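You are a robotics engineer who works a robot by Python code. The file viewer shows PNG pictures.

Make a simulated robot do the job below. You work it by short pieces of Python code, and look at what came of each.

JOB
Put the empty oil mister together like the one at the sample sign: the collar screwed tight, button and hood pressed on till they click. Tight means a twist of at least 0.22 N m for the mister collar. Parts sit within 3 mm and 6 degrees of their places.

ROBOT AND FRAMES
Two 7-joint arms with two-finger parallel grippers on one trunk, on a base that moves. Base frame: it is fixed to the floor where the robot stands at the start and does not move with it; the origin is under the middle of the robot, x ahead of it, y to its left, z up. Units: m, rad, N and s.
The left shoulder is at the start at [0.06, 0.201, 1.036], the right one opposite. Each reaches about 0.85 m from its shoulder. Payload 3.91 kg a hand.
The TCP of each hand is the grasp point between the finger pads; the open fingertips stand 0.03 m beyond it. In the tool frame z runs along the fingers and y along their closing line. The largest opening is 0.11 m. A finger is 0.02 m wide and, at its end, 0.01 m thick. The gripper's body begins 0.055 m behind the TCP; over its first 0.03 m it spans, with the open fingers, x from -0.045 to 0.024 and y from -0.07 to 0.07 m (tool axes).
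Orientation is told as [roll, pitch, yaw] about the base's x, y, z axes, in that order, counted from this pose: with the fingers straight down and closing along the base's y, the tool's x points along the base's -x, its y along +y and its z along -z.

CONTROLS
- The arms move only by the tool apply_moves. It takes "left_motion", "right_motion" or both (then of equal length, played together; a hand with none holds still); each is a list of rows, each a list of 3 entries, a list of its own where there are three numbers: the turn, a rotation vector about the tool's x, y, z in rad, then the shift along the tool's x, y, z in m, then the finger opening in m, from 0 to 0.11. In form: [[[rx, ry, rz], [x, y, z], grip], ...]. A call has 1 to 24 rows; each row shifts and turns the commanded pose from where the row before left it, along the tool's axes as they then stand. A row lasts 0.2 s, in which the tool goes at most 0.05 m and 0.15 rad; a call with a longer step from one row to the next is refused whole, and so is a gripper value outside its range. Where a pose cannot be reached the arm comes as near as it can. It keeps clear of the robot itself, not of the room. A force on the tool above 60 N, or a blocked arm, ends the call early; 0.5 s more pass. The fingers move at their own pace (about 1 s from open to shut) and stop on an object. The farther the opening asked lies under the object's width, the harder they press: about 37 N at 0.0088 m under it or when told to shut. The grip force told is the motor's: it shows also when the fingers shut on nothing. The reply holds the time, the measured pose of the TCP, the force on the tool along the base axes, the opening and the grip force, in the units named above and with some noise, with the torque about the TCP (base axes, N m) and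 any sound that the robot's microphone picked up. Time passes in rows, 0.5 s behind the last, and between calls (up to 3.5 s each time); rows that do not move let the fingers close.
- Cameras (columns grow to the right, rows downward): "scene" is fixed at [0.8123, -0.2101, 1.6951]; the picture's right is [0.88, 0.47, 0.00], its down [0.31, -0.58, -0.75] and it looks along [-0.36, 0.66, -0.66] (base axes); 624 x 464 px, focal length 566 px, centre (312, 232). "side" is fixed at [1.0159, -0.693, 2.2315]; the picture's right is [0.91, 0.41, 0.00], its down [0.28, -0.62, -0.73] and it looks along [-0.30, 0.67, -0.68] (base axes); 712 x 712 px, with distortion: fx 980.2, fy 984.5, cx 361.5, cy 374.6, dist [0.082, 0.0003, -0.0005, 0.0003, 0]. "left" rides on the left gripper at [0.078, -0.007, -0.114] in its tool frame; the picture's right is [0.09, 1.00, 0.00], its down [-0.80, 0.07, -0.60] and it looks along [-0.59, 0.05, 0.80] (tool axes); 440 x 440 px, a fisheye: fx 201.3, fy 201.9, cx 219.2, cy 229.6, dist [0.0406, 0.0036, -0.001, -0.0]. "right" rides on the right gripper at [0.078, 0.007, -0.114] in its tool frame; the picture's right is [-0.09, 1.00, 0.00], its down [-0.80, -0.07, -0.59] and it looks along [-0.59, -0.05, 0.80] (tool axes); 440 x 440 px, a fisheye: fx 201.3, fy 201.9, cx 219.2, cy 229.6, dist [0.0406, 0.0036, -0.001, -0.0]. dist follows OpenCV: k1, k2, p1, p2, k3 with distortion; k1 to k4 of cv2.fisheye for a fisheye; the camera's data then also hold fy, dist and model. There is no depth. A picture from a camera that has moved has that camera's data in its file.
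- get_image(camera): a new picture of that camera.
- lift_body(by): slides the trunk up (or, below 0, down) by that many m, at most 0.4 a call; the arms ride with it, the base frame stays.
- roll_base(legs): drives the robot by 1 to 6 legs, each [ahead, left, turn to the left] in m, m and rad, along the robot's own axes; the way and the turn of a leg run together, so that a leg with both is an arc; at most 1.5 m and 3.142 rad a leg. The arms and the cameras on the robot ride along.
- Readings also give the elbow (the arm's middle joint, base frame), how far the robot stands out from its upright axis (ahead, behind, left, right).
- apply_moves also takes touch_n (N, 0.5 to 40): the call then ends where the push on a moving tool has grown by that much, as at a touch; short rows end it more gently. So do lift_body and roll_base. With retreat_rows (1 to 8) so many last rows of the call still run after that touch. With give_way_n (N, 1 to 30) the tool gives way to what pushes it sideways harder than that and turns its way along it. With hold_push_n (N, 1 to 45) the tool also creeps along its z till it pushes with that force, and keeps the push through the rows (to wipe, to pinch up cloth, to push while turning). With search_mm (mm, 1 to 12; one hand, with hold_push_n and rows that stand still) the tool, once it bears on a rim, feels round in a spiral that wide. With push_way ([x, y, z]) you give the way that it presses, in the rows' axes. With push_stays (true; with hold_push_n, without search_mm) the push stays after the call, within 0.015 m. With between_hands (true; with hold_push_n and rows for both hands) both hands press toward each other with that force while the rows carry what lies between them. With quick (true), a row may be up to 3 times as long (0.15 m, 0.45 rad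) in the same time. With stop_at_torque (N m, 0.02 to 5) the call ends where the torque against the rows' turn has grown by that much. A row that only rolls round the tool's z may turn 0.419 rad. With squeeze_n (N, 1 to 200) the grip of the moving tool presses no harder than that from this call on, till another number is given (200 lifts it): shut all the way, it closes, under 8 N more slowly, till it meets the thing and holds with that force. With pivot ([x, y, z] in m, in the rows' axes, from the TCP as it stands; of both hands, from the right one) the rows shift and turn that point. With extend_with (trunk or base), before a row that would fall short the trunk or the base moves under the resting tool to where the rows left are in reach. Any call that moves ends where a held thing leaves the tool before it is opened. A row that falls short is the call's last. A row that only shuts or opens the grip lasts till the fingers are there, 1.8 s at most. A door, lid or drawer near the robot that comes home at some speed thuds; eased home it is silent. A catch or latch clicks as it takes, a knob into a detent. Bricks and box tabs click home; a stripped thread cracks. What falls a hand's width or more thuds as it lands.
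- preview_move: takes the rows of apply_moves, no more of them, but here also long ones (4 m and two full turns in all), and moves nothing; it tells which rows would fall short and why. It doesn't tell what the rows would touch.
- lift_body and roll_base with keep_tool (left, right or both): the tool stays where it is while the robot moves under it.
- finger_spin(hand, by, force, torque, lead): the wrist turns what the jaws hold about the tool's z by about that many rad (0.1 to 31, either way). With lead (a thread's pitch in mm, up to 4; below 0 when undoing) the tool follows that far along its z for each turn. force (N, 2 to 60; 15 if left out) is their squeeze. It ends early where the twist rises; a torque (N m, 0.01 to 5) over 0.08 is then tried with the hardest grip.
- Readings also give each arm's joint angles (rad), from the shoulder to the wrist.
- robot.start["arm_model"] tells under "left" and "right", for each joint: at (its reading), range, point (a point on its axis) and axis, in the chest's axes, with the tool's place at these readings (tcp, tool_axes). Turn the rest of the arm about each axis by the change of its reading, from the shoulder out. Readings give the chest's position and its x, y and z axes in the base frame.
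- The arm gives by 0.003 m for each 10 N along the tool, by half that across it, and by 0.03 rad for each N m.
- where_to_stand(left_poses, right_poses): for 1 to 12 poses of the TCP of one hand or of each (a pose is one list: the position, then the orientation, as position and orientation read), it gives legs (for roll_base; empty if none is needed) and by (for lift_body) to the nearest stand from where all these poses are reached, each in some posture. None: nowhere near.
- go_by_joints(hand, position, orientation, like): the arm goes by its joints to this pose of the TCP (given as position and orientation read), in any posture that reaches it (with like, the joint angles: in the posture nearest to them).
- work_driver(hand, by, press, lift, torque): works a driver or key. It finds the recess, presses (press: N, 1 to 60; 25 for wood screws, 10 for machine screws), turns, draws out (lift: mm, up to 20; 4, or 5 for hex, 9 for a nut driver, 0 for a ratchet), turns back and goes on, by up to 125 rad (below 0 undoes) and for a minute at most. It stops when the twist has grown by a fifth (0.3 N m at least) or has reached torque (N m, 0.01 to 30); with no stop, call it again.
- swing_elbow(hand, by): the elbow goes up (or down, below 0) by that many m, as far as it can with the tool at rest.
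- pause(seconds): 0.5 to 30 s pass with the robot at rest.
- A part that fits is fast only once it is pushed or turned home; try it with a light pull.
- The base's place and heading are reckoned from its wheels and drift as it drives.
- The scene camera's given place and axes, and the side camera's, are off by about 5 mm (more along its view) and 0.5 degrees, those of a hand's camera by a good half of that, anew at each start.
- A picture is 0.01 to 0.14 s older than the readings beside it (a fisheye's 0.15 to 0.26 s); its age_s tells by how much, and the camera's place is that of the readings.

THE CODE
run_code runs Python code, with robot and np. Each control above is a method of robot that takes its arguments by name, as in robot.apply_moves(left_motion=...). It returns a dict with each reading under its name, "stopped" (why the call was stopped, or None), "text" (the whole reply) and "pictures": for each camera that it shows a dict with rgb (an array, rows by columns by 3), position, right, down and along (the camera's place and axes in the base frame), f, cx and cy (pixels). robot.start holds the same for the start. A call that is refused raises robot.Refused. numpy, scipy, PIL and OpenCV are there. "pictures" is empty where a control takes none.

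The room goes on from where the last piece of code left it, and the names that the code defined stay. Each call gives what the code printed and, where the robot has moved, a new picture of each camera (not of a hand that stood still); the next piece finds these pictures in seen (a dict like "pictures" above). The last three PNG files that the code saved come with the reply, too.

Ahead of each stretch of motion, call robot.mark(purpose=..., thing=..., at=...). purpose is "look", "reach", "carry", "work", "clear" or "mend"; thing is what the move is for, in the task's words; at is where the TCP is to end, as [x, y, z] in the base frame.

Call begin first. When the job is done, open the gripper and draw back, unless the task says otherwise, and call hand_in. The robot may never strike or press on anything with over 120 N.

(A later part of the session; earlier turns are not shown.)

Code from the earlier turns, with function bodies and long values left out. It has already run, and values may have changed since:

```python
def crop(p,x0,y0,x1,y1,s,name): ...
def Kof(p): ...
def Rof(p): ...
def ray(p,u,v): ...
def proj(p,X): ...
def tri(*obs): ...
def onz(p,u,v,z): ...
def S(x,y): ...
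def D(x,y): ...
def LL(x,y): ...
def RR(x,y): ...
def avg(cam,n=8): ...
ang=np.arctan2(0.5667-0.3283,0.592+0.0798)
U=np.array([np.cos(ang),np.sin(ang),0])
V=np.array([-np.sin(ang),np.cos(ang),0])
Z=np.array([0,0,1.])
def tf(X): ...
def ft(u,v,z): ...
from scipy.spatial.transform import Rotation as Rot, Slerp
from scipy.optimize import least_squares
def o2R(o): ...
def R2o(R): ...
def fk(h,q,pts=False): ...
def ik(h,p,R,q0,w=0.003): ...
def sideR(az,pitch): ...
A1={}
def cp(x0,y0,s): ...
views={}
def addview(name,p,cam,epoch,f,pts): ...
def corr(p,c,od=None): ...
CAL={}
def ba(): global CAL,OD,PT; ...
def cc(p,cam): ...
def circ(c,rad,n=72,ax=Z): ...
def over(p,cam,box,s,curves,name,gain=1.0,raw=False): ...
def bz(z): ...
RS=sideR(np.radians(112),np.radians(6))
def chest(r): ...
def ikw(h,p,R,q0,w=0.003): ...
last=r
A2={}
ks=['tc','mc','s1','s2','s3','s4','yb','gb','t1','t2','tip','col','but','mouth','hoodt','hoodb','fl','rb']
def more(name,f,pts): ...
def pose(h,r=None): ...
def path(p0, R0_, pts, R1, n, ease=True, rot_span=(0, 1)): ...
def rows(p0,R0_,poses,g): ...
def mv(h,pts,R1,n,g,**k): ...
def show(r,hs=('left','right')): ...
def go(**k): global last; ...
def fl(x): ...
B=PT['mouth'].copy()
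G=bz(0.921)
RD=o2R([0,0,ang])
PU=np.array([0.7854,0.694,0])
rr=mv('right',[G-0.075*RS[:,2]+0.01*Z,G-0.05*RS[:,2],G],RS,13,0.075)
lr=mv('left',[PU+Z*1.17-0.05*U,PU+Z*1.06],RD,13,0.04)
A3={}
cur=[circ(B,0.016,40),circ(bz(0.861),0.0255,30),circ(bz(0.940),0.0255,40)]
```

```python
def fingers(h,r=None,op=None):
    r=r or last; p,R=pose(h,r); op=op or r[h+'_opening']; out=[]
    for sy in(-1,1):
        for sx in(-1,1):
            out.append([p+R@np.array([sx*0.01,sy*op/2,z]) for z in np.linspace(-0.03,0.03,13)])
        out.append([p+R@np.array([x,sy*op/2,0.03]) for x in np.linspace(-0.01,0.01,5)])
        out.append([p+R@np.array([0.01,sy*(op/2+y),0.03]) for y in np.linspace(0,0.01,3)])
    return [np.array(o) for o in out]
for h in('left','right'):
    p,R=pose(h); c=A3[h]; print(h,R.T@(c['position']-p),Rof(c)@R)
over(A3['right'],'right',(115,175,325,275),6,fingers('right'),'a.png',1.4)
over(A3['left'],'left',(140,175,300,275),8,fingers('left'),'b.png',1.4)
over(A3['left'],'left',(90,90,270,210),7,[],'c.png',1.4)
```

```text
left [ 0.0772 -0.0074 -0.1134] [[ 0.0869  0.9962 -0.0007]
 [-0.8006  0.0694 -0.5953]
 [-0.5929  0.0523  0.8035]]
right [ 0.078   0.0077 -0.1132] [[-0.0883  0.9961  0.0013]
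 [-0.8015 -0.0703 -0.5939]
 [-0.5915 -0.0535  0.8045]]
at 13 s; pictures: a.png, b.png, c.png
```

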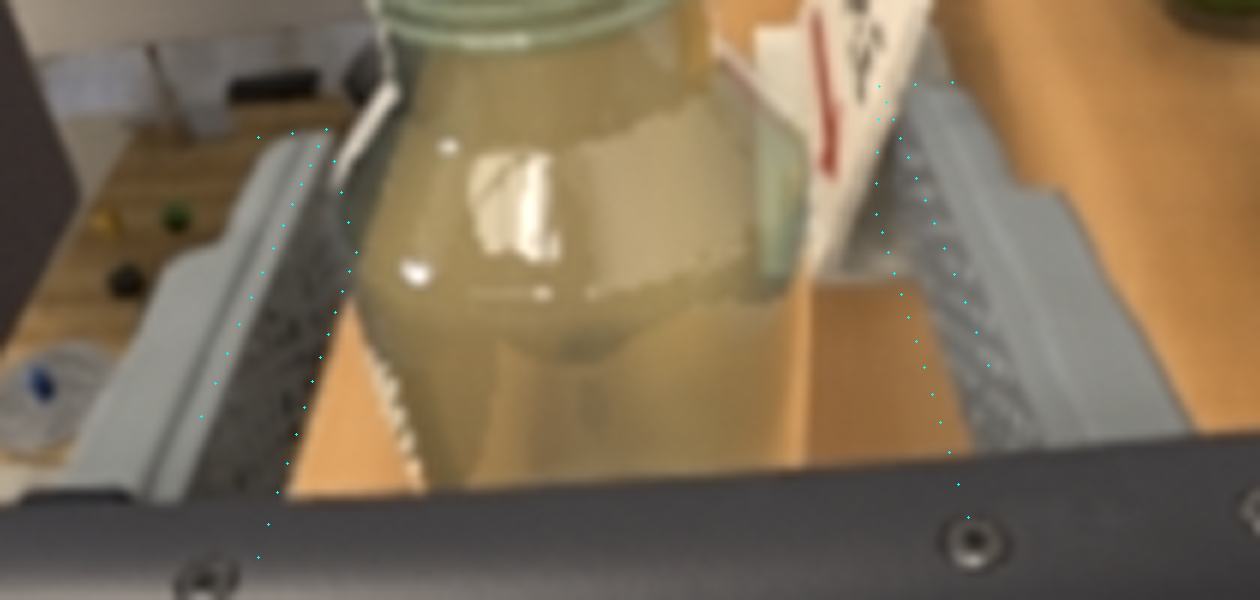

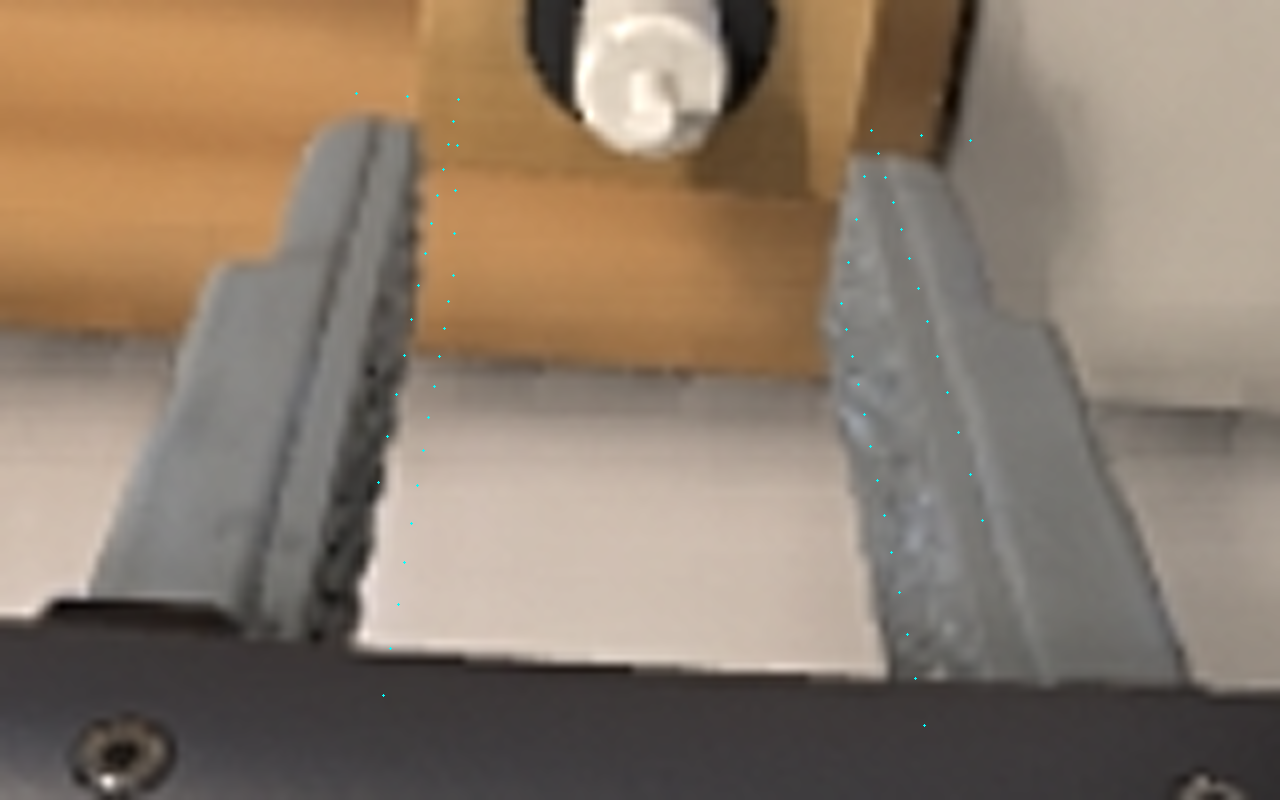

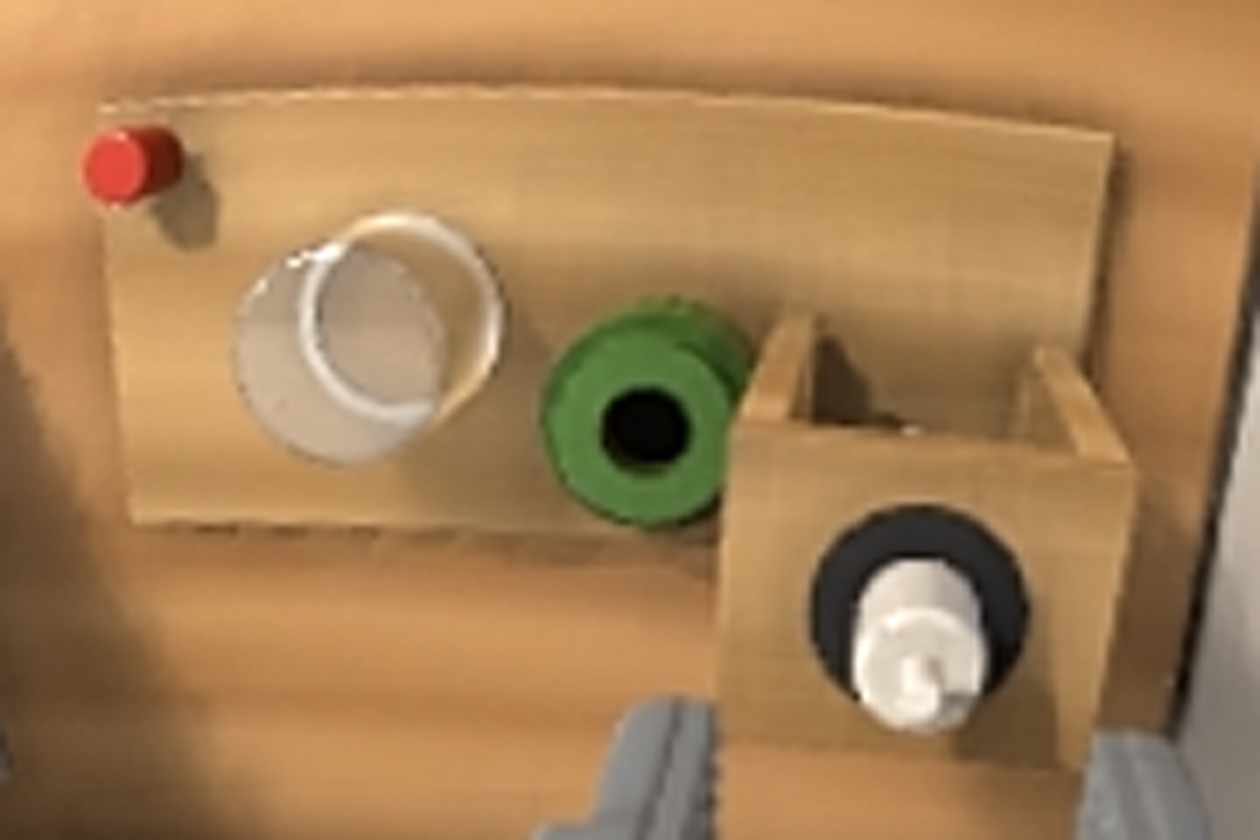

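```python
for A in (A1,A2): print(A['left']['position'],Rof(A['left']).ravel())
MOUNT={}
for h,sg in(('left',1),('right',-1)):
    M=np.array([[0.0875*sg,0.9962,0],[-0.801,0.0702*sg,-0.5946],[-0.5922,0.0525*sg,0.804]]); u_,s_,vt=np.linalg.svd(M)
    MOUNT[h]=(np.array([0.0778,-0.0069*sg,-0.1138]),u_@vt)
def toolcam(h):
    q={k:v for k,v in A3[h].items() if k!='rgb'}; q['position']=MOUNT[h][0]; q['right'],q['down'],q['along']=MOUNT[h][1]; return q
def tcp_from(p,h):
    R=Rof(p); u_,s_,vt=np.linalg.svd(R); R=(u_@vt).T@MOUNT[h][1]; return np.array(p['position'])-R@MOUNT[h][0],R
fL=cp(140,175,8); fR=cp(115,175,6)
FC=[('left',0.0403,-1,fL(418,123)),('left',0.0403,1,fL(850,155)),('right',0.075,-1,fR(334,132))]
FE=[('left',0.0403,-1,1,fL(300,635)),('left',0.0403,-1,-1,fL(357,645)),('left',0.0403,-1,-1,fL(422,300)),('left',0.0403,1,1,fL(990,675)),('left',0.0403,1,-1,fL(823,325)),('left',0.0403,1,-1,fL(892,675)),
    ('right',0.075,-1,1,fR(180,498)),('right',0.075,-1,-1,fR(287,497)),('right',0.075,1,1,fR(1050,445)),('right',0.075,1,-1,fR(975,450)),('right',0.075,1,-1,fR(917,287)),('right',0.075,-1,-1,fR(350,300))]
f2=cp(180,140,8); FC.append(('right',0.11,1,f2(848,392))); f3=cp(100,100,5); FC.append(('right',0.11,-1,f3(254,497)))
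def fingres(c,w):
    res=[]
    for h,op,sy,uv in FC:
        res+=list((proj(corr(toolcam(h),c[h]),[0.01+w[0],sy*(op/2+w[1]),0.03+w[2]])-uv))
    for h,op,sy,sx,uv in FE:
        o,d=ray(corr(toolcam(h),c[h]),*uv); t=(sx*(0.01+w[0])-o[0])/d[0]; res.append(((o+t*d)[1]-sy*(op/2+w[1]))/t*201)
    return np.array(res)
def ba(pe=(.0004,.0012)):
    global CAL,OD,PT,FW,EV
    names=sorted({k for v in views.values() for k in v['pts'] if sum(k in w['pts'] for w in views.values())>1})
    X0=[tri(*[(v['p'],*v['pts'][k]) for v in views.values() if k in v['pts']])[0] for k in names]
    cams=['scene','side','left','right']; hv=[n for n,v in views.items() if v['cam'] in('left','right')]
    def f(x,show=False):
        c=dict(zip(cams,x[:24].reshape(4,6))); od=x[24:27]; w=x[27:30]; n=30+6*len(hv); e=dict(zip(hv,x[30:n].reshape(-1,6))); X=dict(zip(names,x[n:].reshape(-1,3))); res=[]
        for vn,v in views.items():
            p=corr(v['p'],c[v['cam']]+e.get(vn,0),od if v['epoch']==0 else None)
            ks=[k for k in v['pts'] if k in X]
            d=np.atleast_2d(proj(p,[X[k] for k in ks]))-np.array([v['pts'][k] for k in ks]); res+=list(d.ravel()/0.35)
            if show: print(vn,'rms',np.sqrt((d**2).mean()).round(2),{k:x.round(1).tolist() for k,x in zip(ks,d) if np.abs(x).max()>0.8},e.get(vn,''))
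        fr=fingres(c,w); res+=list(fr/0.4)+list(w/np.array([.001,.0004,.001]))
        if show: print('fingers',fr.round(1),w)
        for k in cams: res+=list(c[k]/(np.array([.005,.005,.01,.009,.009,.009]) if k in cams[:2] else np.array([.003,.003,.003,.005,.005,.005])))
        for k in hv: res+=list(e[k]/np.array([pe[0]]*3+[pe[1]]*3))
        res+=list(od/np.array([.004,.004,.005])); return np.array(res)
    s=least_squares(f,np.r_[np.zeros(30+6*len(hv)),np.ravel(X0)],loss='soft_l1',x_scale=0.003,f_scale=2,max_nfev=30)
    f(s.x,True); CAL=dict(zip(cams,s.x[:24].reshape(4,6))); OD=s.x[24:27]; FW=s.x[27:30]; PT=dict(zip(names,s.x[30+6*len(hv):].reshape(-1,3)))
    print(CAL,OD)
    for k in names: print(k,PT[k],tf(PT[k]))
addview('L3',A3['left'],'left',1,cp(90,90,7),dict(t2=(102,108),t1=(1114,135),but=(113,168),hoodb=(402,318),hoodt=(340,353),col=(646,432),fl=(919,616),tip=(917,699),k1=(733,424),k2=(1135,460),k4=(718,748),t3=(131,520)))
addview('R3',A3['right'],'right',1,cp(110,60,5),dict(mouth=(473,461),s4=(655,599),s2=(790,806)))
more('sc',cp(465,215,8),dict(k1=(394,296),k2=(379,120),k4=(617,321)))
more('sd',cp(490,355,8),dict(k1=(375,274),k2=(370,96),k4=(595,288)))
more('R2',cp(340,115,9),dict(k2=(346,192),k4=(610,296),t3=(832,1027)))
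ba()
for h,X in(('right',PT['mouth']),('left',PT['fl']),('left',PT['tip'])):
    p,R=tcp_from(A3[h],h); print(h,p,pose(h)[0],R.T@(X-p))
```

```text
[0.4516 0.6834 1.3771] [-0.0863  0.9962 -0.0021  0.8026  0.0708  0.5922  0.5903  0.0495 -0.8057]
[0.4487 0.6816 1.3778] [-0.086   0.9963 -0.0024  0.8021  0.0705  0.593   0.5911  0.0491 -0.8051]
sc rms 0.31 {'k4': [0.6, -1.2]} 
sd rms 0.23 {} 
L0 rms 0.39 {} [-0.      0.0002 -0.0001  0.0006 -0.0003  0.0002]
R0 rms 0.46 {'mouth': [0.8, -0.4]} [ 0.0001 -0.     -0.      0.0003 -0.     -0.0003]
L1 rms 0.28 {} [-0.0002 -0.     -0.0003 -0.0007  0.0008  0.0003]
R1 rms 0.38 {'tc': [-0.0, -0.8]} [-0.0002 -0.     -0.0009 -0.001  -0.0013  0.0003]
R2 rms 0.27 {'k4': [0.3, 0.9]} [ 0.0002 -0.0001  0.0012  0.001   0.0023 -0.    ]
L3 rms 0.38 {'k4': [-0.1, -1.2]} [-0.0003 -0.0003  0.0005  0.0001  0.0006 -0.0001]
R3 rms 5.52 {'s2': [13.5, -0.2]} [ 0.0004  0.0002 -0.0002 -0.     -0.002   0.0002]
fingers [ 0.7  0.   0.8 -0.  -0.2  0.  -0.1 -0.1 -0.1 -0.3 -0.1  0.3  0.1  0.2
 -0.3  0.4 -0.2 -0.1  0.   0.4 -0.3  0.3] [ 0.0002  0.0011 -0.0008]
{'scene': array([-0.0037,  0.007 ,  0.0073, -0.0065,  0.0055,  0.008 ]), 'side': array([-0.002 , -0.0023,  0.0137, -0.0023, -0.0018,  0.0025]), 'left': array([ 0.0003, -0.001 ,  0.0007, -0.0005, -0.0004, -0.0066]), 'right': array([ 0.0006, -0.0007, -0.0039, -0.0006, -0.0035,  0.0034])} [ 0.0018  0.0063 -0.002 ]
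but [0.7824 0.516  0.888 ] [ 0.4018 -0.2265  0.888 ]
col [0.7954 0.643  0.8991] [ 0.4565 -0.1111  0.8991]
fl [0.7829 0.695  0.9765] [ 0.4622 -0.0579  0.9765]
gb [0.5518 0.613  0.9033] [ 0.2169 -0.0579  0.9033]
hoodb [0.7993 0.5825 0.8728] [ 0.44   -0.1694  0.8728]
hoodt [0.799  0.5826 0.9106] [ 0.4398 -0.1692  0.9106]
k1 [0.7686 0.6591 0.97  ] [ 0.4367 -0.0869  0.97  ]
k2 [0.7496 0.7139 0.9741] [ 0.4371 -0.029   0.9741]
k4 [0.8166 0.675  0.9724] [ 0.4872 -0.088   0.9724]
mc [0.5535 0.4444 0.8689] [ 0.1622 -0.2173  0.8689]
mouth [0.4652 0.3955 0.9745] [ 0.0626 -0.2339  0.9745]
rb [0.6667 0.2252 0.9063] [ 0.1955 -0.4618  0.9063]
s1 [0.465  0.4698 0.8623] [ 0.0872 -0.1638  0.8623]
s2 [0.5086 0.4844 0.8622] [ 0.1333 -0.1646  0.8622]
s3 [0.4796 0.5786 0.8642] [ 0.1374 -0.0662  0.8642]
s4 [0.4351 0.5645 0.8639] [ 0.0907 -0.0645  0.8639]
t1 [0.7079 0.7048 0.8689] [ 0.3947 -0.0236  0.8689]
t2 [0.7746 0.4991 0.8678] [ 0.3888 -0.2397  0.8678]
t3 [0.8666 0.5286 0.8699] [ 0.4854 -0.2427  0.8699]
tc [0.3277 0.6084 0.8597] [0.0042 0.0128 0.8597]
tip [0.7829 0.6943 1.0065] [ 0.4619 -0.0586  1.0065]
yb [0.584  0.5203 0.9042] [ 0.2163 -0.156   0.9042]
right [0.4686 0.3944 0.9225] [0.4683 0.3935 0.9223] [ 0.0519 -0.0026 -0.0029]
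left [0.7843 0.6935 1.0607] [0.7835 0.6937 1.0611] [0.0006 0.002  0.0842]
left [0.7843 0.6935 1.0607] [0.7835 0.6937 1.0611] [0.0009 0.0013 0.0543]
at 13 s; pictures: none, as the robot has not moved
```

```python
del views['R3']['pts']['s2']
import io,contextlib
with contextlib.redirect_stdout(io.StringIO()): ba()
off={}
for h,X in(('right',PT['mouth']),('left',(PT['fl']+PT['tip'])/2)):
    p,R=tcp_from(A3[h],h); off[h]=R.T@(X-p); print(h,X,off[h])
pL,RL=pose('left'); pR,RRt=pose('right')
PU=(PT['fl']+PT['tip'])/2*np.array([1,1,0])
lr=mv('left',[PU+Z*1.04,PU+Z*1.0105],RD,7,0.034)
rr=mv('right',[pR+RRt[:,1]*off['right'][1]],RS,2,0.064)+[[[0,0,0],[0,0,0],g] for g in (0.058,0.054,0.050,0.045,0.0)]
robot.mark(purpose="reach",thing="pump of the oil mister, while the right hand grips the bottle",at=fl(PU+Z*1.0105))
show(go(left_motion=lr,right_motion=rr))
A4={c:avg(c,4)[0] for c in ['left','right']}
over(A4['left'],'left',(160,160,280,275),8,fingers('left'),'a.png',1.3)
over(A4['right'],'right',(110,60,330,280),5,[circ(PT['mouth'],0.016,40)],'b.png')
```

```text
right [0.4654 0.3951 0.9746] [ 0.052  -0.0026 -0.0034]
left [0.7831 0.6945 0.9916] [0.0007 0.0014 0.0691]
stopped: None
t: 14.6
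left_position: [0.7834, 0.6962, 1.0102]
left_orientation: [-0.001, -0.001, 0.346]
left_force: [0.1, 0.3, -0.4]
left_moment: [0.0, -0.01, -0.02]
left_opening: 0.0344
left_grasp_force: 0.0
left_joint angles: [0.414, 0.911, -0.03, 0.731, -0.298, 1.354, -0.038]
left_elbow: [0.4978, 0.5803, 1.2851]
right_position: [0.4658, 0.394, 0.9235]
right_orientation: [-0.032, 1.464, -1.215]
right_force: [-0.2, 0.0, 0.9]
right_moment: [-0.01, -0.05, -0.02]
right_opening: 0.0534
right_grasp_force: 36.6
right_joint angles: [-0.04, 1.421, 0.387, 1.843, 1.248, 0.745, 0.169]
right_elbow: [0.5838, 0.0005, 1.177]
left joints allow a turn about the tool's z of: [3.142, -3.316]
right joints allow a turn about the tool's z of: [2.793, -4.887]
chest position: [0.1949, 0.2075, 1.1252]
at 15 s; pictures: scene, right, left, side, a.png, b.png
```

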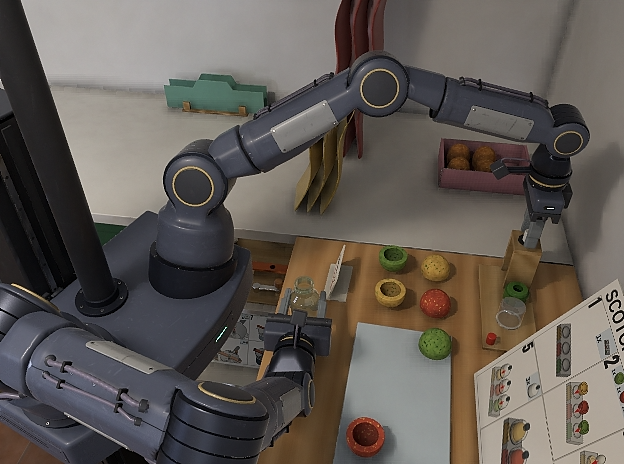

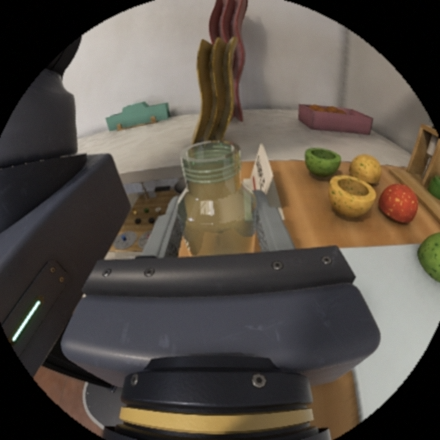

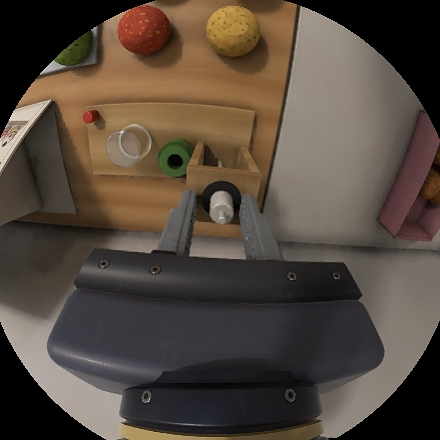

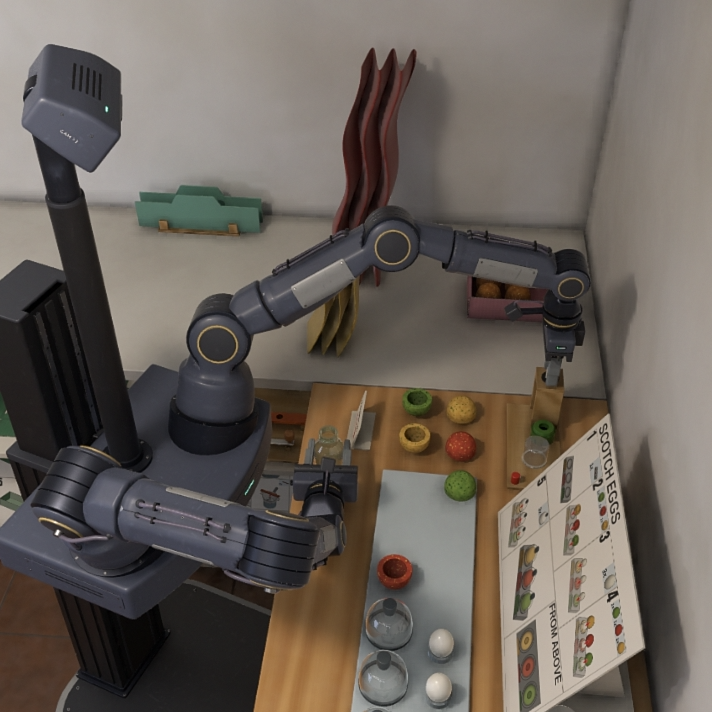

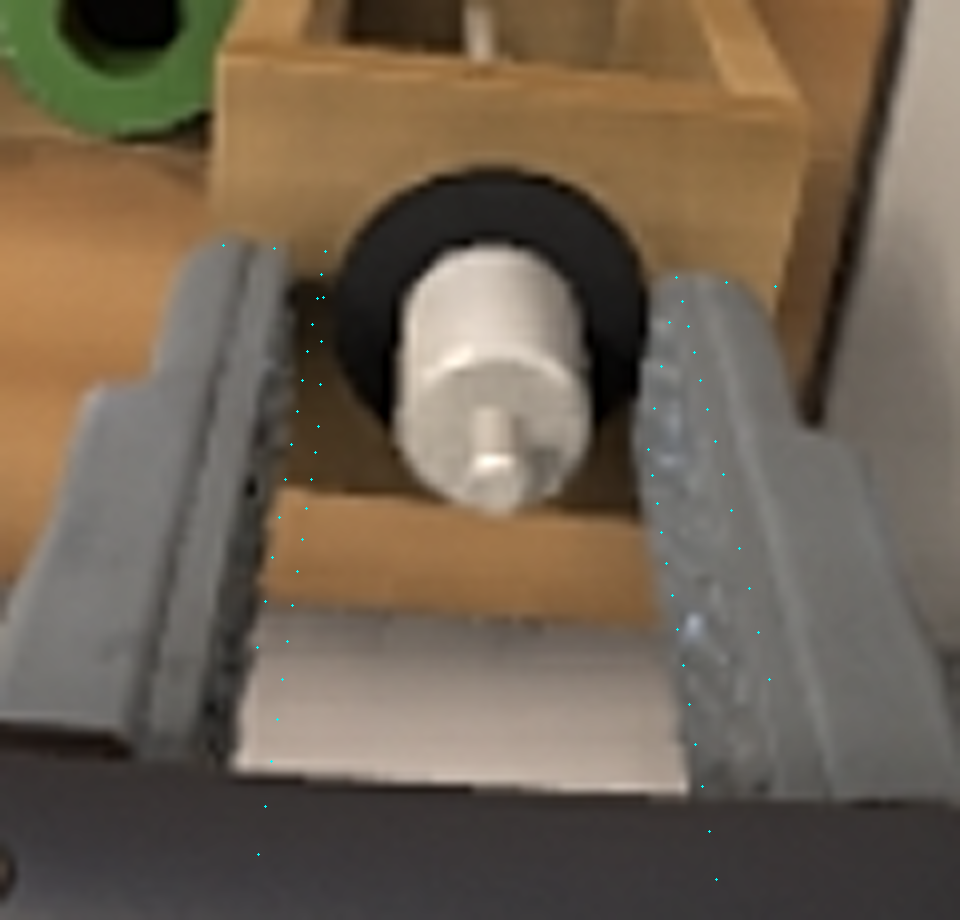

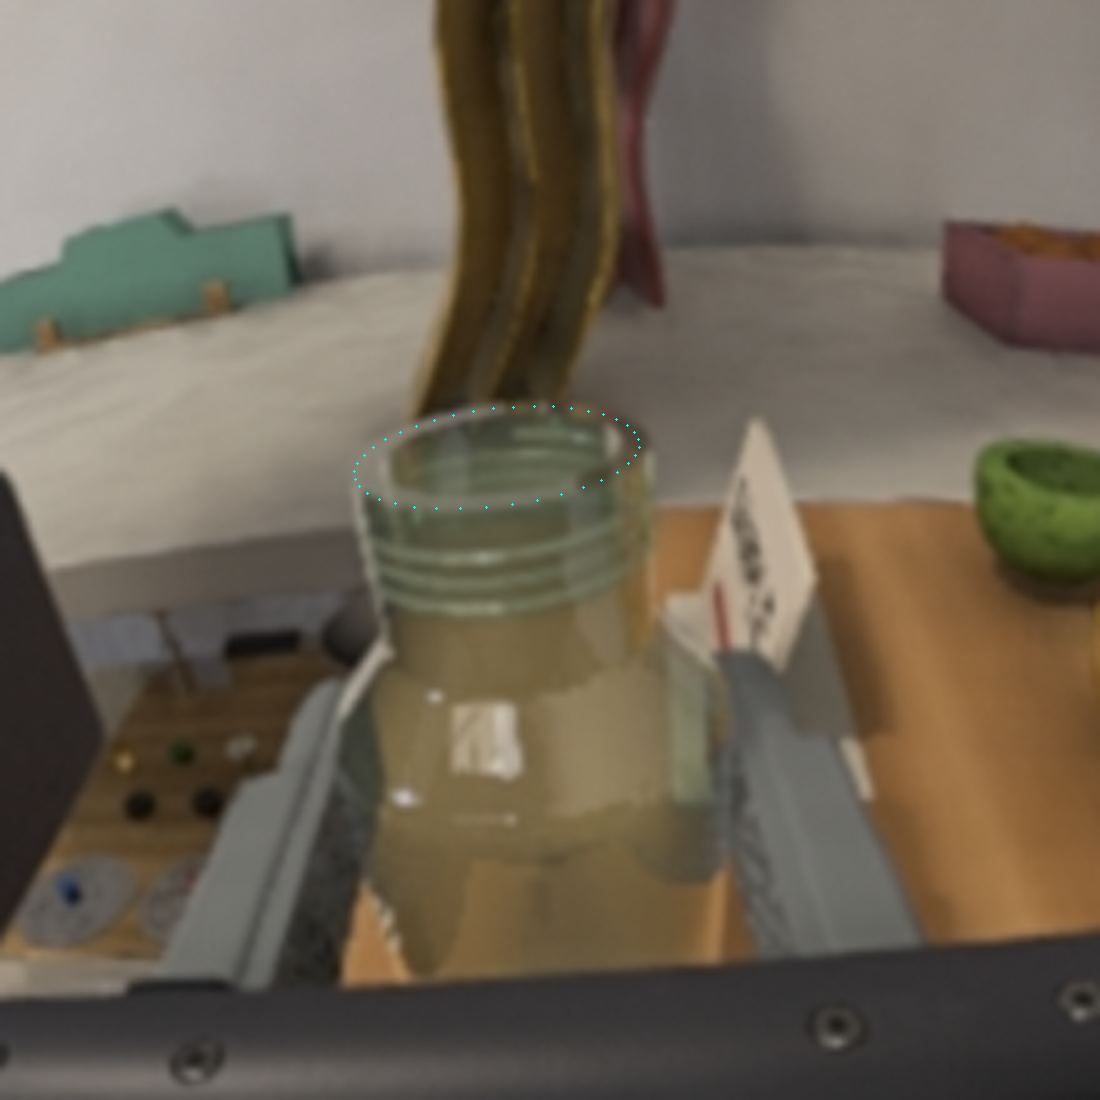

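```python
def tc_(h): return corr(toolcam(h),CAL[h])
f=cp(160,160,8)
print('flange',onz(tc_('left'),*f(493,322),0.034),'turret top',onz(tc_('left'),*f(494,432),0.0125),'tip',onz(tc_('left'),*f(496,482),0.004))
over(A4['left'],'left',(75,90,275,230),6,[np.array([PT[k] for k in PT])],'a.png',1.4)
print(tcp_from(A4['left'],'left')[0],pose('left')[0])
```

```text
flange [0.0007 0.002  0.034 ] turret top [0.0008 0.0018 0.0125] tip [0.001  0.0019 0.004 ]
[0.7837 0.6943 1.0096] [0.7834 0.6962 1.0102]
at 15 s; pictures: a.png
```

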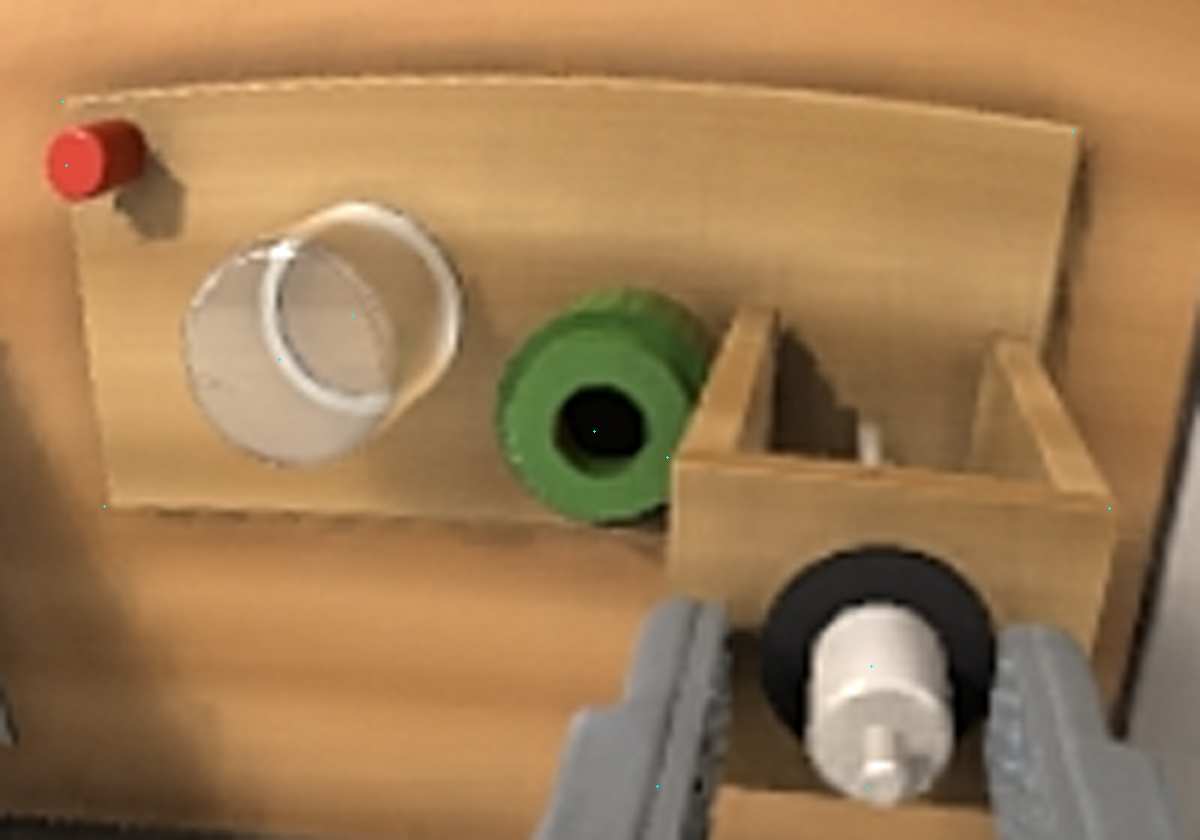

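```python
addview('L4',A4['left'],'left',1,cp(75,90,6),dict(t2=(68,101),t1=(1080,130),but=(75,164),hoodb=(361,311),hoodt=(288,352),col=(600,430),fl=(880,662),tip=(882,781),k1=(673,457),k2=(1116,499),t3=(110,503)))
o,d=ray(tc_('left'),*cp(75,90,6)(868,428)); t=(0.0008-o[0])/d[0]; print('tube tip in tool',o+t*d)
robot.mark(purpose="reach",thing="pump of the oil mister",at=fl(PU+Z*1.0105))
go(left_motion=[[[0,0,0],[0.0007,0.0019,0],0.022],[[0,0,0],[0,0,0],0.0]],squeeze_n=25); show(last,('left',))
lr=mv('left',[pose('left')[0]+Z*0.12],None,8,0.0)
pv=robot.preview_move(left_motion=lr)['text']; print(pv)
if 0.010<last['left_opening']<0.02 and 'every row' in pv:
    robot.mark(purpose="carry",thing="pump into the bottle",at=fl([0.4655,0.395,1.0105]))
    show(go(left_motion=lr),('left',))
    over(seen['left'] if False else last['pictures']['left'],'left',(160,130,280,250),8,[],'a.png',1.3)
    over(last['pictures']['scene'],'scene',(490,130,600,260),8,[],'b.png',1.3)
```

```text
tube tip in tool [0.0008 0.0008 0.1406]
stopped: None
t: 16.1
left_position: [0.7826, 0.6961, 1.0095]
left_orientation: [0.004, -0.001, 0.346]
left_force: [-0.8, 2.0, 1.1]
left_moment: [0.06, 0.04, 0.03]
left_opening: 0.0168
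left_grasp_force: 21.7
left_joint angles: [0.414, 0.902, -0.033, 0.745, -0.302, 1.347, -0.037]
left_elbow: [0.4978, 0.5789, 1.288]
left joints allow a turn about the tool's z of: [3.142, -3.316]
chest position: [0.1948, 0.2076, 1.1252]
every row is in reach
stopped: None
t: 18.1
left_position: [0.7824, 0.6961, 1.1306]
left_orientation: [0.003, 0.001, 0.345]
left_force: [-0.4, 0.4, 0.2]
left_moment: [0.01, 0.01, -0.01]
left_opening: 0.0168
left_grasp_force: 21.9
left_joint angles: [0.349, 0.873, -0.04, 0.44, -0.298, 1.689, -0.082]
left_elbow: [0.4966, 0.5662, 1.298]
left joints allow a turn about the tool's z of: [2.967, -3.142]
chest position: [0.1949, 0.2075, 1.1252]
Traceback (most recent call last):
  File "code22", line 11, in <module>
    over(seen['left'] if False else last['pictures']['left'],'left',(160,130,280,250),8,[],'a.png',1.3)
                                    ~~~~~~~~~~~~~~~~^^^^^^^^
KeyError: 'left'
at 18 s; pictures: scene, left, side
```

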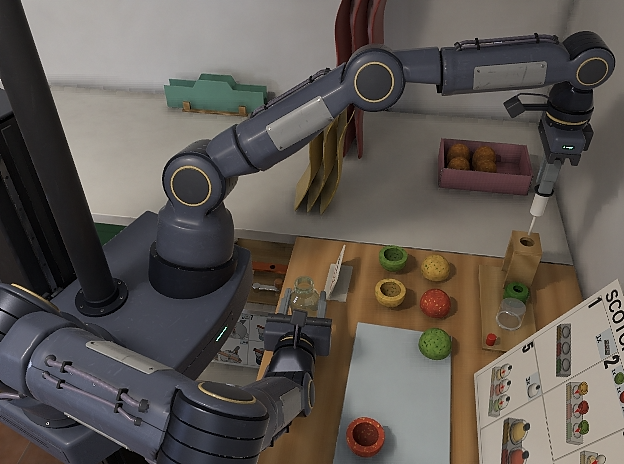

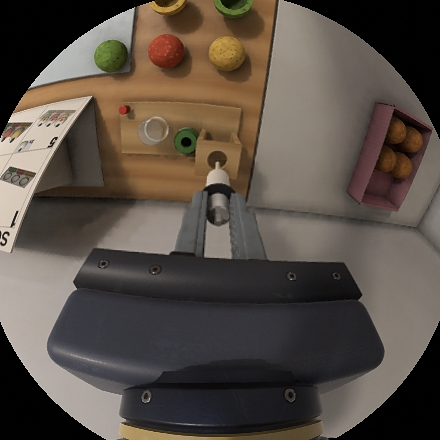

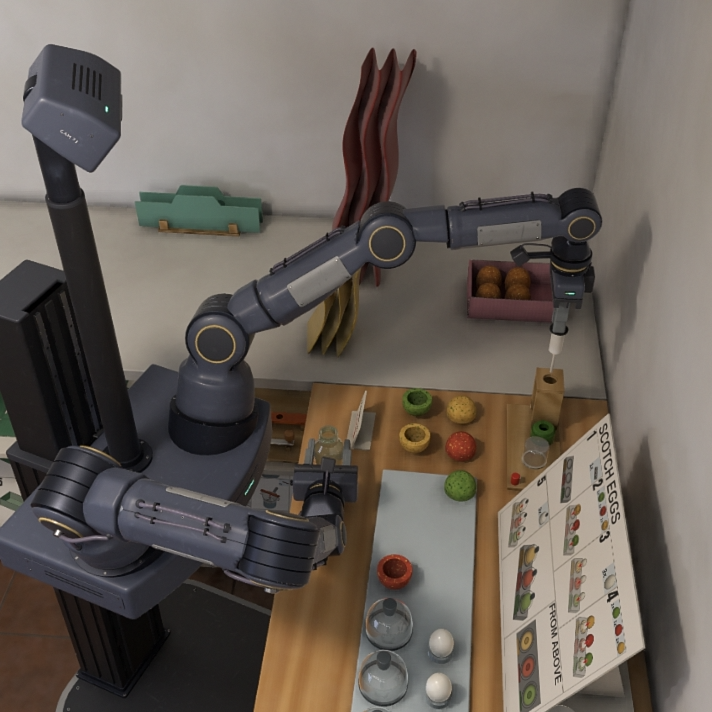

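```python
B=np.array([0.4657,0.3953,0.9746])
lr=mv('left',[pose('left')[0]-0.1*U+0.015*Z,bz(1.15),bz(1.125)],RD,14,0.0)
pv=robot.preview_move(left_motion=lr)['text']; print(pv)
if 'every row' in pv:
    show(go(left_motion=lr))
    A5={c:avg(c,4)[0] for c in ['left','right','scene']}
    p,R=pose('left'); axis=np.array([p+R[:,2]*z for z in np.arange(0,0.16,0.005)])
    over(A5['left'],'left',(170,120,270,240),9,[axis,circ(B,0.0165,30)],'a.png',1.3)
    over(A5['right'],'right',(130,0,290,200),5,[axis,circ(B,0.0165,30)],'b.png',1.3)
```

```text
every row is in reach
stopped: None
t: 21.9
left_position: [0.4658, 0.3939, 1.1265]
left_orientation: [0.001, -0.005, 0.341]
left_force: [0.1, 0.1, -0.3]
left_moment: [-0.02, -0.03, 0.03]
left_opening: 0.0168
left_grasp_force: 21.9
left_joint angles: [-0.112, -0.15, 0.241, 2.203, -0.314, 1.222, 0.819]
left_elbow: [0.2038, 0.53, 1.4358]
right_position: [0.4656, 0.3938, 0.9235]
right_orientation: [-0.033, 1.466, -1.213]
right_force: [-0.5, 0.4, -0.5]
right_moment: [-0.02, -0.02, 0.01]
right_opening: 0.0534
right_grasp_force: 35.8
right_joint angles: [-0.04, 1.421, 0.386, 1.838, 1.246, 0.749, 0.175]
right_elbow: [0.5876, 0.0025, 1.1763]
left joints allow a turn about the tool's z of: [3.84, -2.269]
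chest position: [0.1942, 0.2077, 1.1249]
at 22 s; pictures: scene, left, side, a.png, b.png
```

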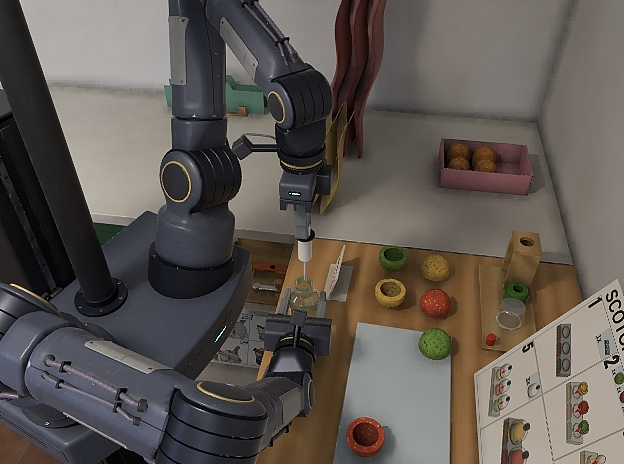

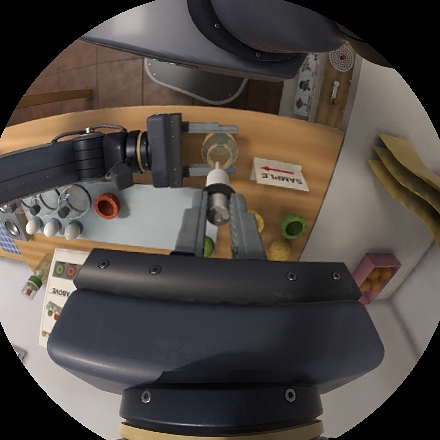

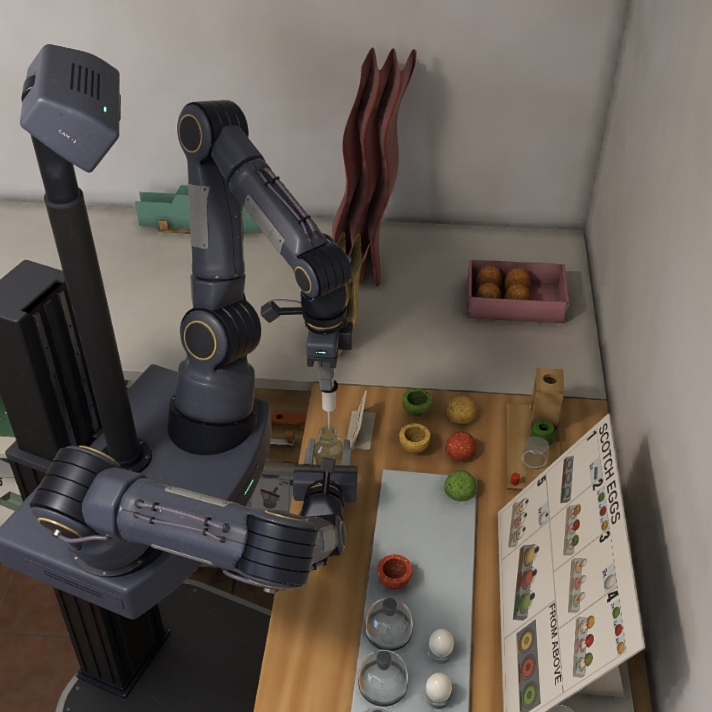

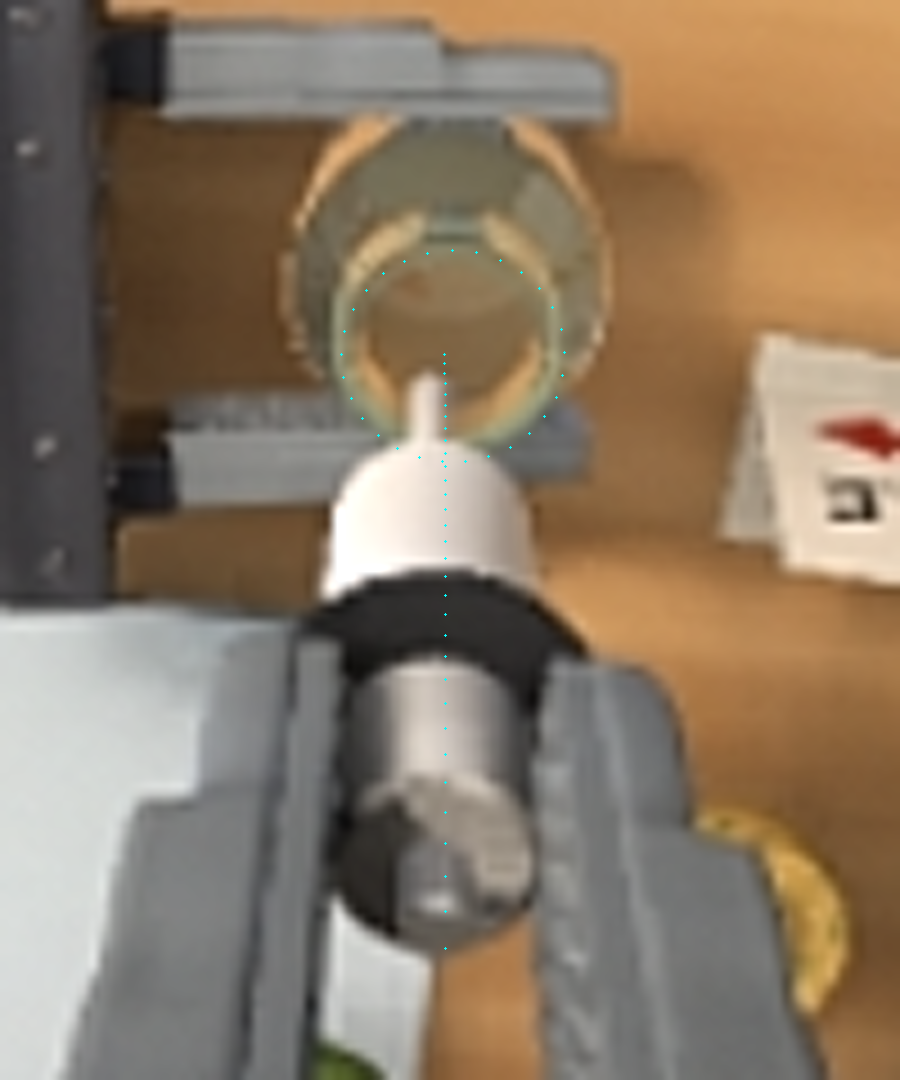

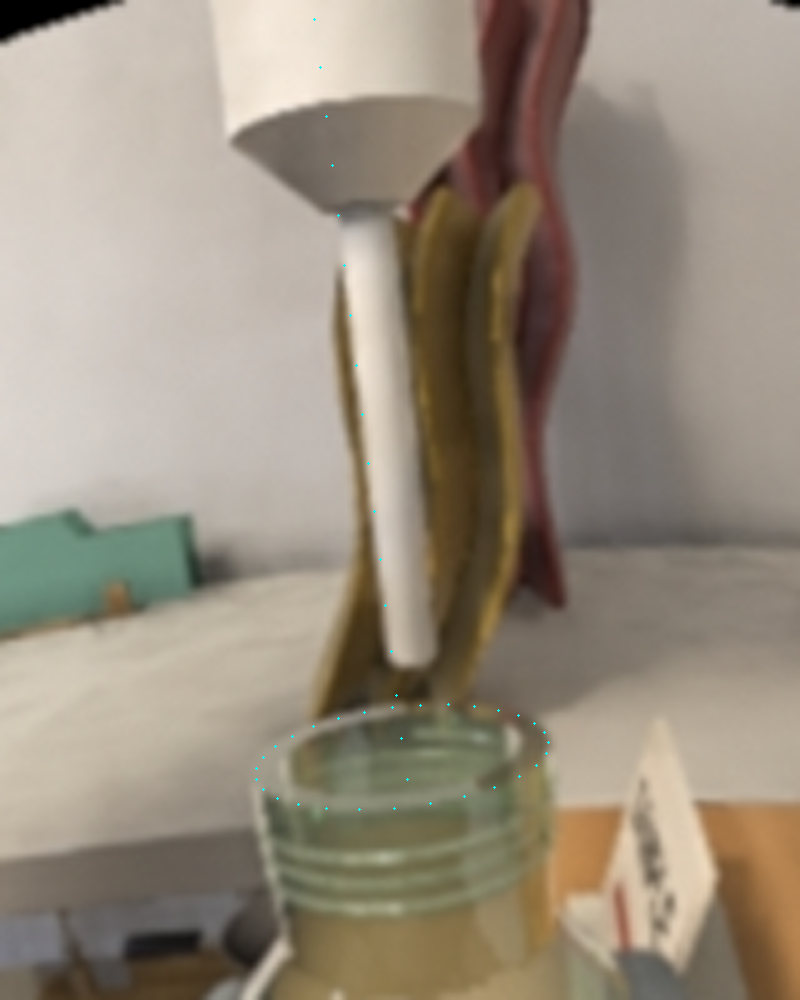

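```python
def onplane(p,uv,X0,n):
    o,d=ray(p,*uv); return o+d*((X0-o)@n)/(d@n)
RC=cc(A4['right'],'right')   # right hand stays at rest
f=cp(130,0,5)
for n,uv in dict(mouth=(404,757),tubetip=(411,660),cone=(366,212),body=(355,129),bodytop=(345,10),bl=(232,140),br=(478,118),ml=(285,765),mr=(522,745)).items():
    X=onplane(RC,f(*uv),B,V); print(n,round((X-B)@U*1000,1),round(X[2],4))
f=cp(170,120,9)
print('mouth',onz(tc_('left'),*f(447,352),0.151))
for n,uv,z in [('tube',(428,385),0.141),('body',(430,535),0.08),('fl',(440,730),0.034),('stem',(435,900),0.004)]: print(n,onz(tc_('left'),*f(*uv),z))
print(tcp_from(A5['left'],'left')[0],R2o(tcp_from(A5['left'],'left')[1]))
over(A5['right'],'right',(160,125,270,260),8,[circ(B,0.0165,30),circ(bz(0.94),0.0265,40)],'a.png',1.3)
crop(A5['left'],5,240,65,305,14,'b.png')
```

```text
mouth 0.5 0.9738
tubetip 2.5 0.985
cone 2.9 1.0315
body 2.7 1.04
bodytop 3.0 1.0523
bl -8.7 1.0409
br 13.9 1.0398
ml -13.1 0.9741
mr 13.8 0.9743
mouth [0.0008 0.0008 0.151 ]
tube [-0.0015 -0.0018  0.141 ]
body [ 0.     -0.0014  0.08  ]
fl [-0.0003 -0.0002  0.034 ]
stem [ 0.001  -0.0007  0.004 ]
[0.4659 0.3938 1.1254] [-0.0013 -0.0015  0.3407]
at 22 s; pictures: a.png, b.png
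```

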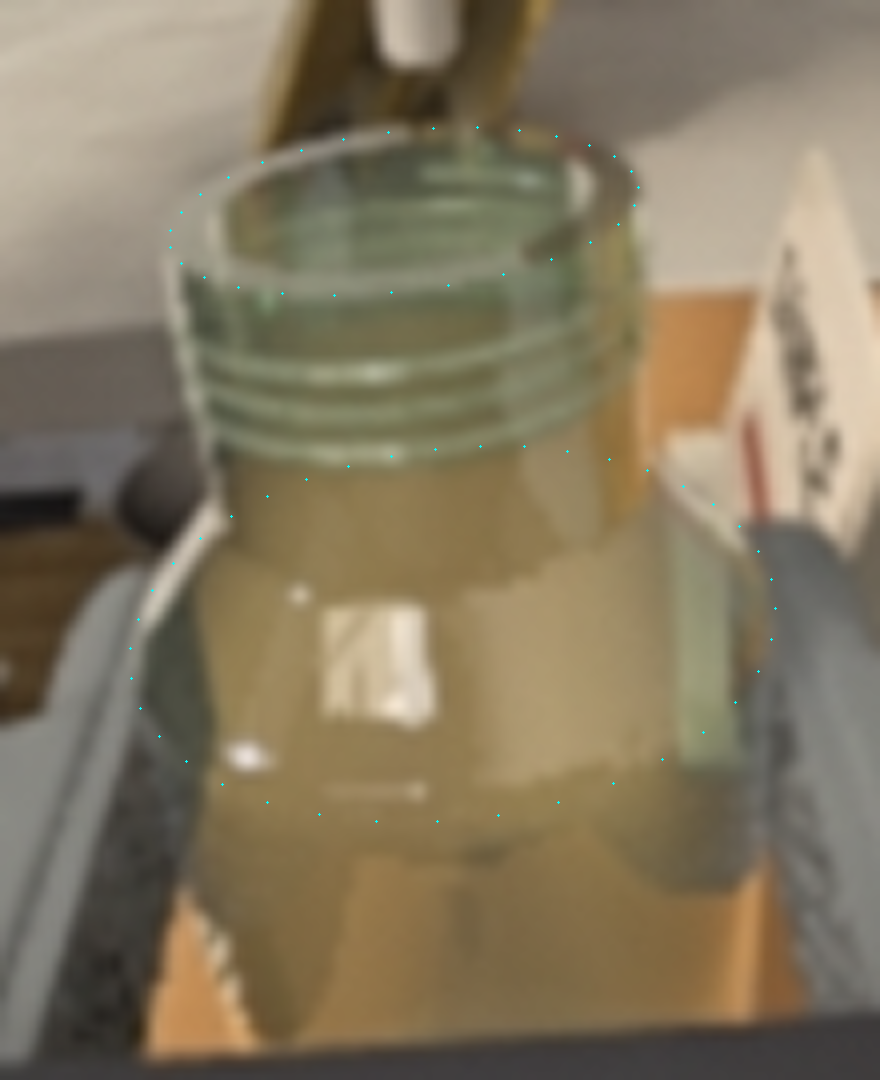

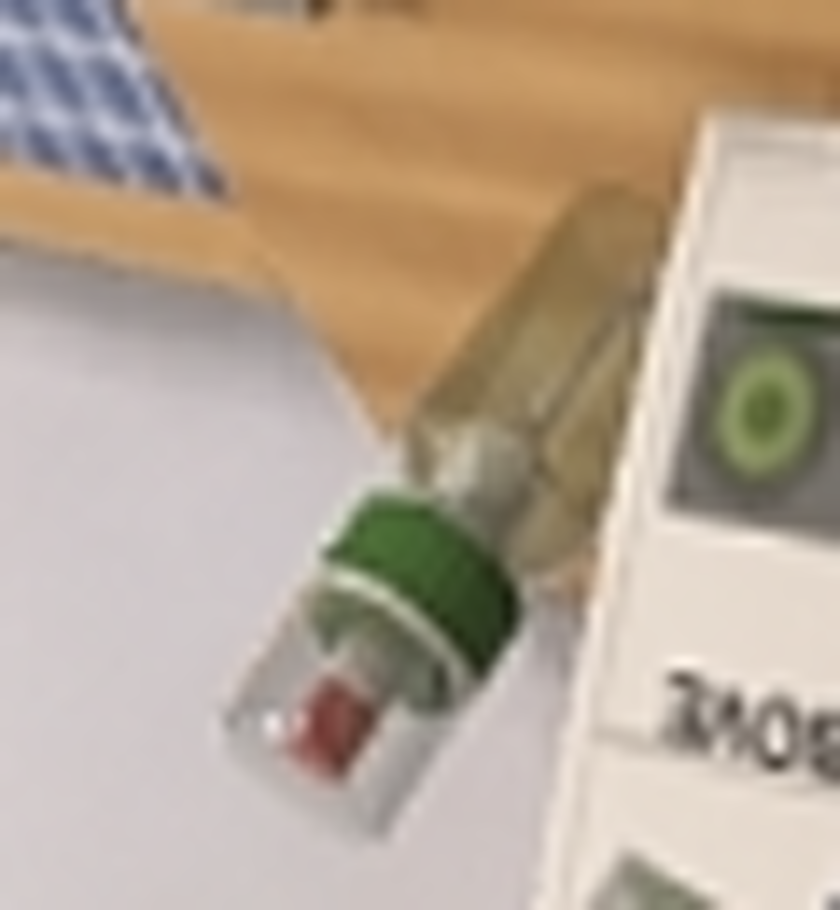

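```python
p,R=pose('left'); q=p-0.0023*U+0.0021*V
lr=mv('left',[q-0.01*Z,q-0.03*Z,q-0.106*Z],None,9,0.0)
robot.mark(purpose="carry",thing="pump into the bottle",at=fl([q[0],q[1],1.011]))
go(left_motion=lr); show(last,('left',))
if last['stopped'] is None and np.linalg.norm(last['left_force'])<4:
    show(go(left_motion=[[[0,0,0],[0,0,0.002],0.0]]*7,touch_n=3))
A6={c:avg(c,4)[0] for c in ['left','right']}
over(A6['right'],'right',(140,60,290,230),6,[circ(B,0.0165,30)],'b.png',1.3)
over(A6['left'],'left',(170,140,270,240),9,[],'a.png',1.3)
```

```text
stopped: None
t: 24.1
left_position: [0.4636, 0.3953, 1.0183]
left_orientation: [0.001, -0.005, 0.341]
left_force: [-0.2, 0.2, -0.6]
left_moment: [0.01, 0.02, 0.0]
left_opening: 0.0168
left_grasp_force: 21.0
left_joint angles: [-0.047, 0.075, 0.176, 2.423, -0.513, 0.791, 0.956]
left_elbow: [0.2811, 0.5264, 1.444]
left joints allow a turn about the tool's z of: [4.014, -2.094]
chest position: [0.1944, 0.2076, 1.1249]
stopped: stopped in row 5 (left hand): the force on the tool changed by as much as was asked; the commanded pose now lies on the row's line, as far along as the tool got
t: 25.5
left_position: [0.4633, 0.3958, 1.013]
left_orientation: [0.001, -0.003, 0.341]
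left_force: [-0.6, -0.9, 0.3]
left_moment: [0.02, 0.04, 0.02]
left_opening: 0.0168
left_grasp_force: 21.9
left_joint angles: [-0.044, 0.091, 0.171, 2.429, -0.527, 0.77, 0.965]
left_elbow: [0.284, 0.5212, 1.4449]
right_position: [0.4657, 0.3939, 0.9235]
right_orientation: [-0.044, 1.466, -1.224]
right_force: [0.5, 2.1, -0.9]
right_moment: [-0.04, -0.03, 0.06]
right_opening: 0.0534
right_grasp_force: 35.8
right_joint angles: [-0.042, 1.421, 0.386, 1.838, 1.246, 0.747, 0.176]
right_elbow: [0.5874, 0.0024, 1.1769]
left joints allow a turn about the tool's z of: [4.014, -2.094]
chest position: [0.1943, 0.2076, 1.1249]
stopped in row 5 (left hand): the force on the tool changed by as much as was asked; the commanded pose now lies on the row's line, as far along as the tool got
at 26 s; pictures: scene, left, side, b.png, a.png
```

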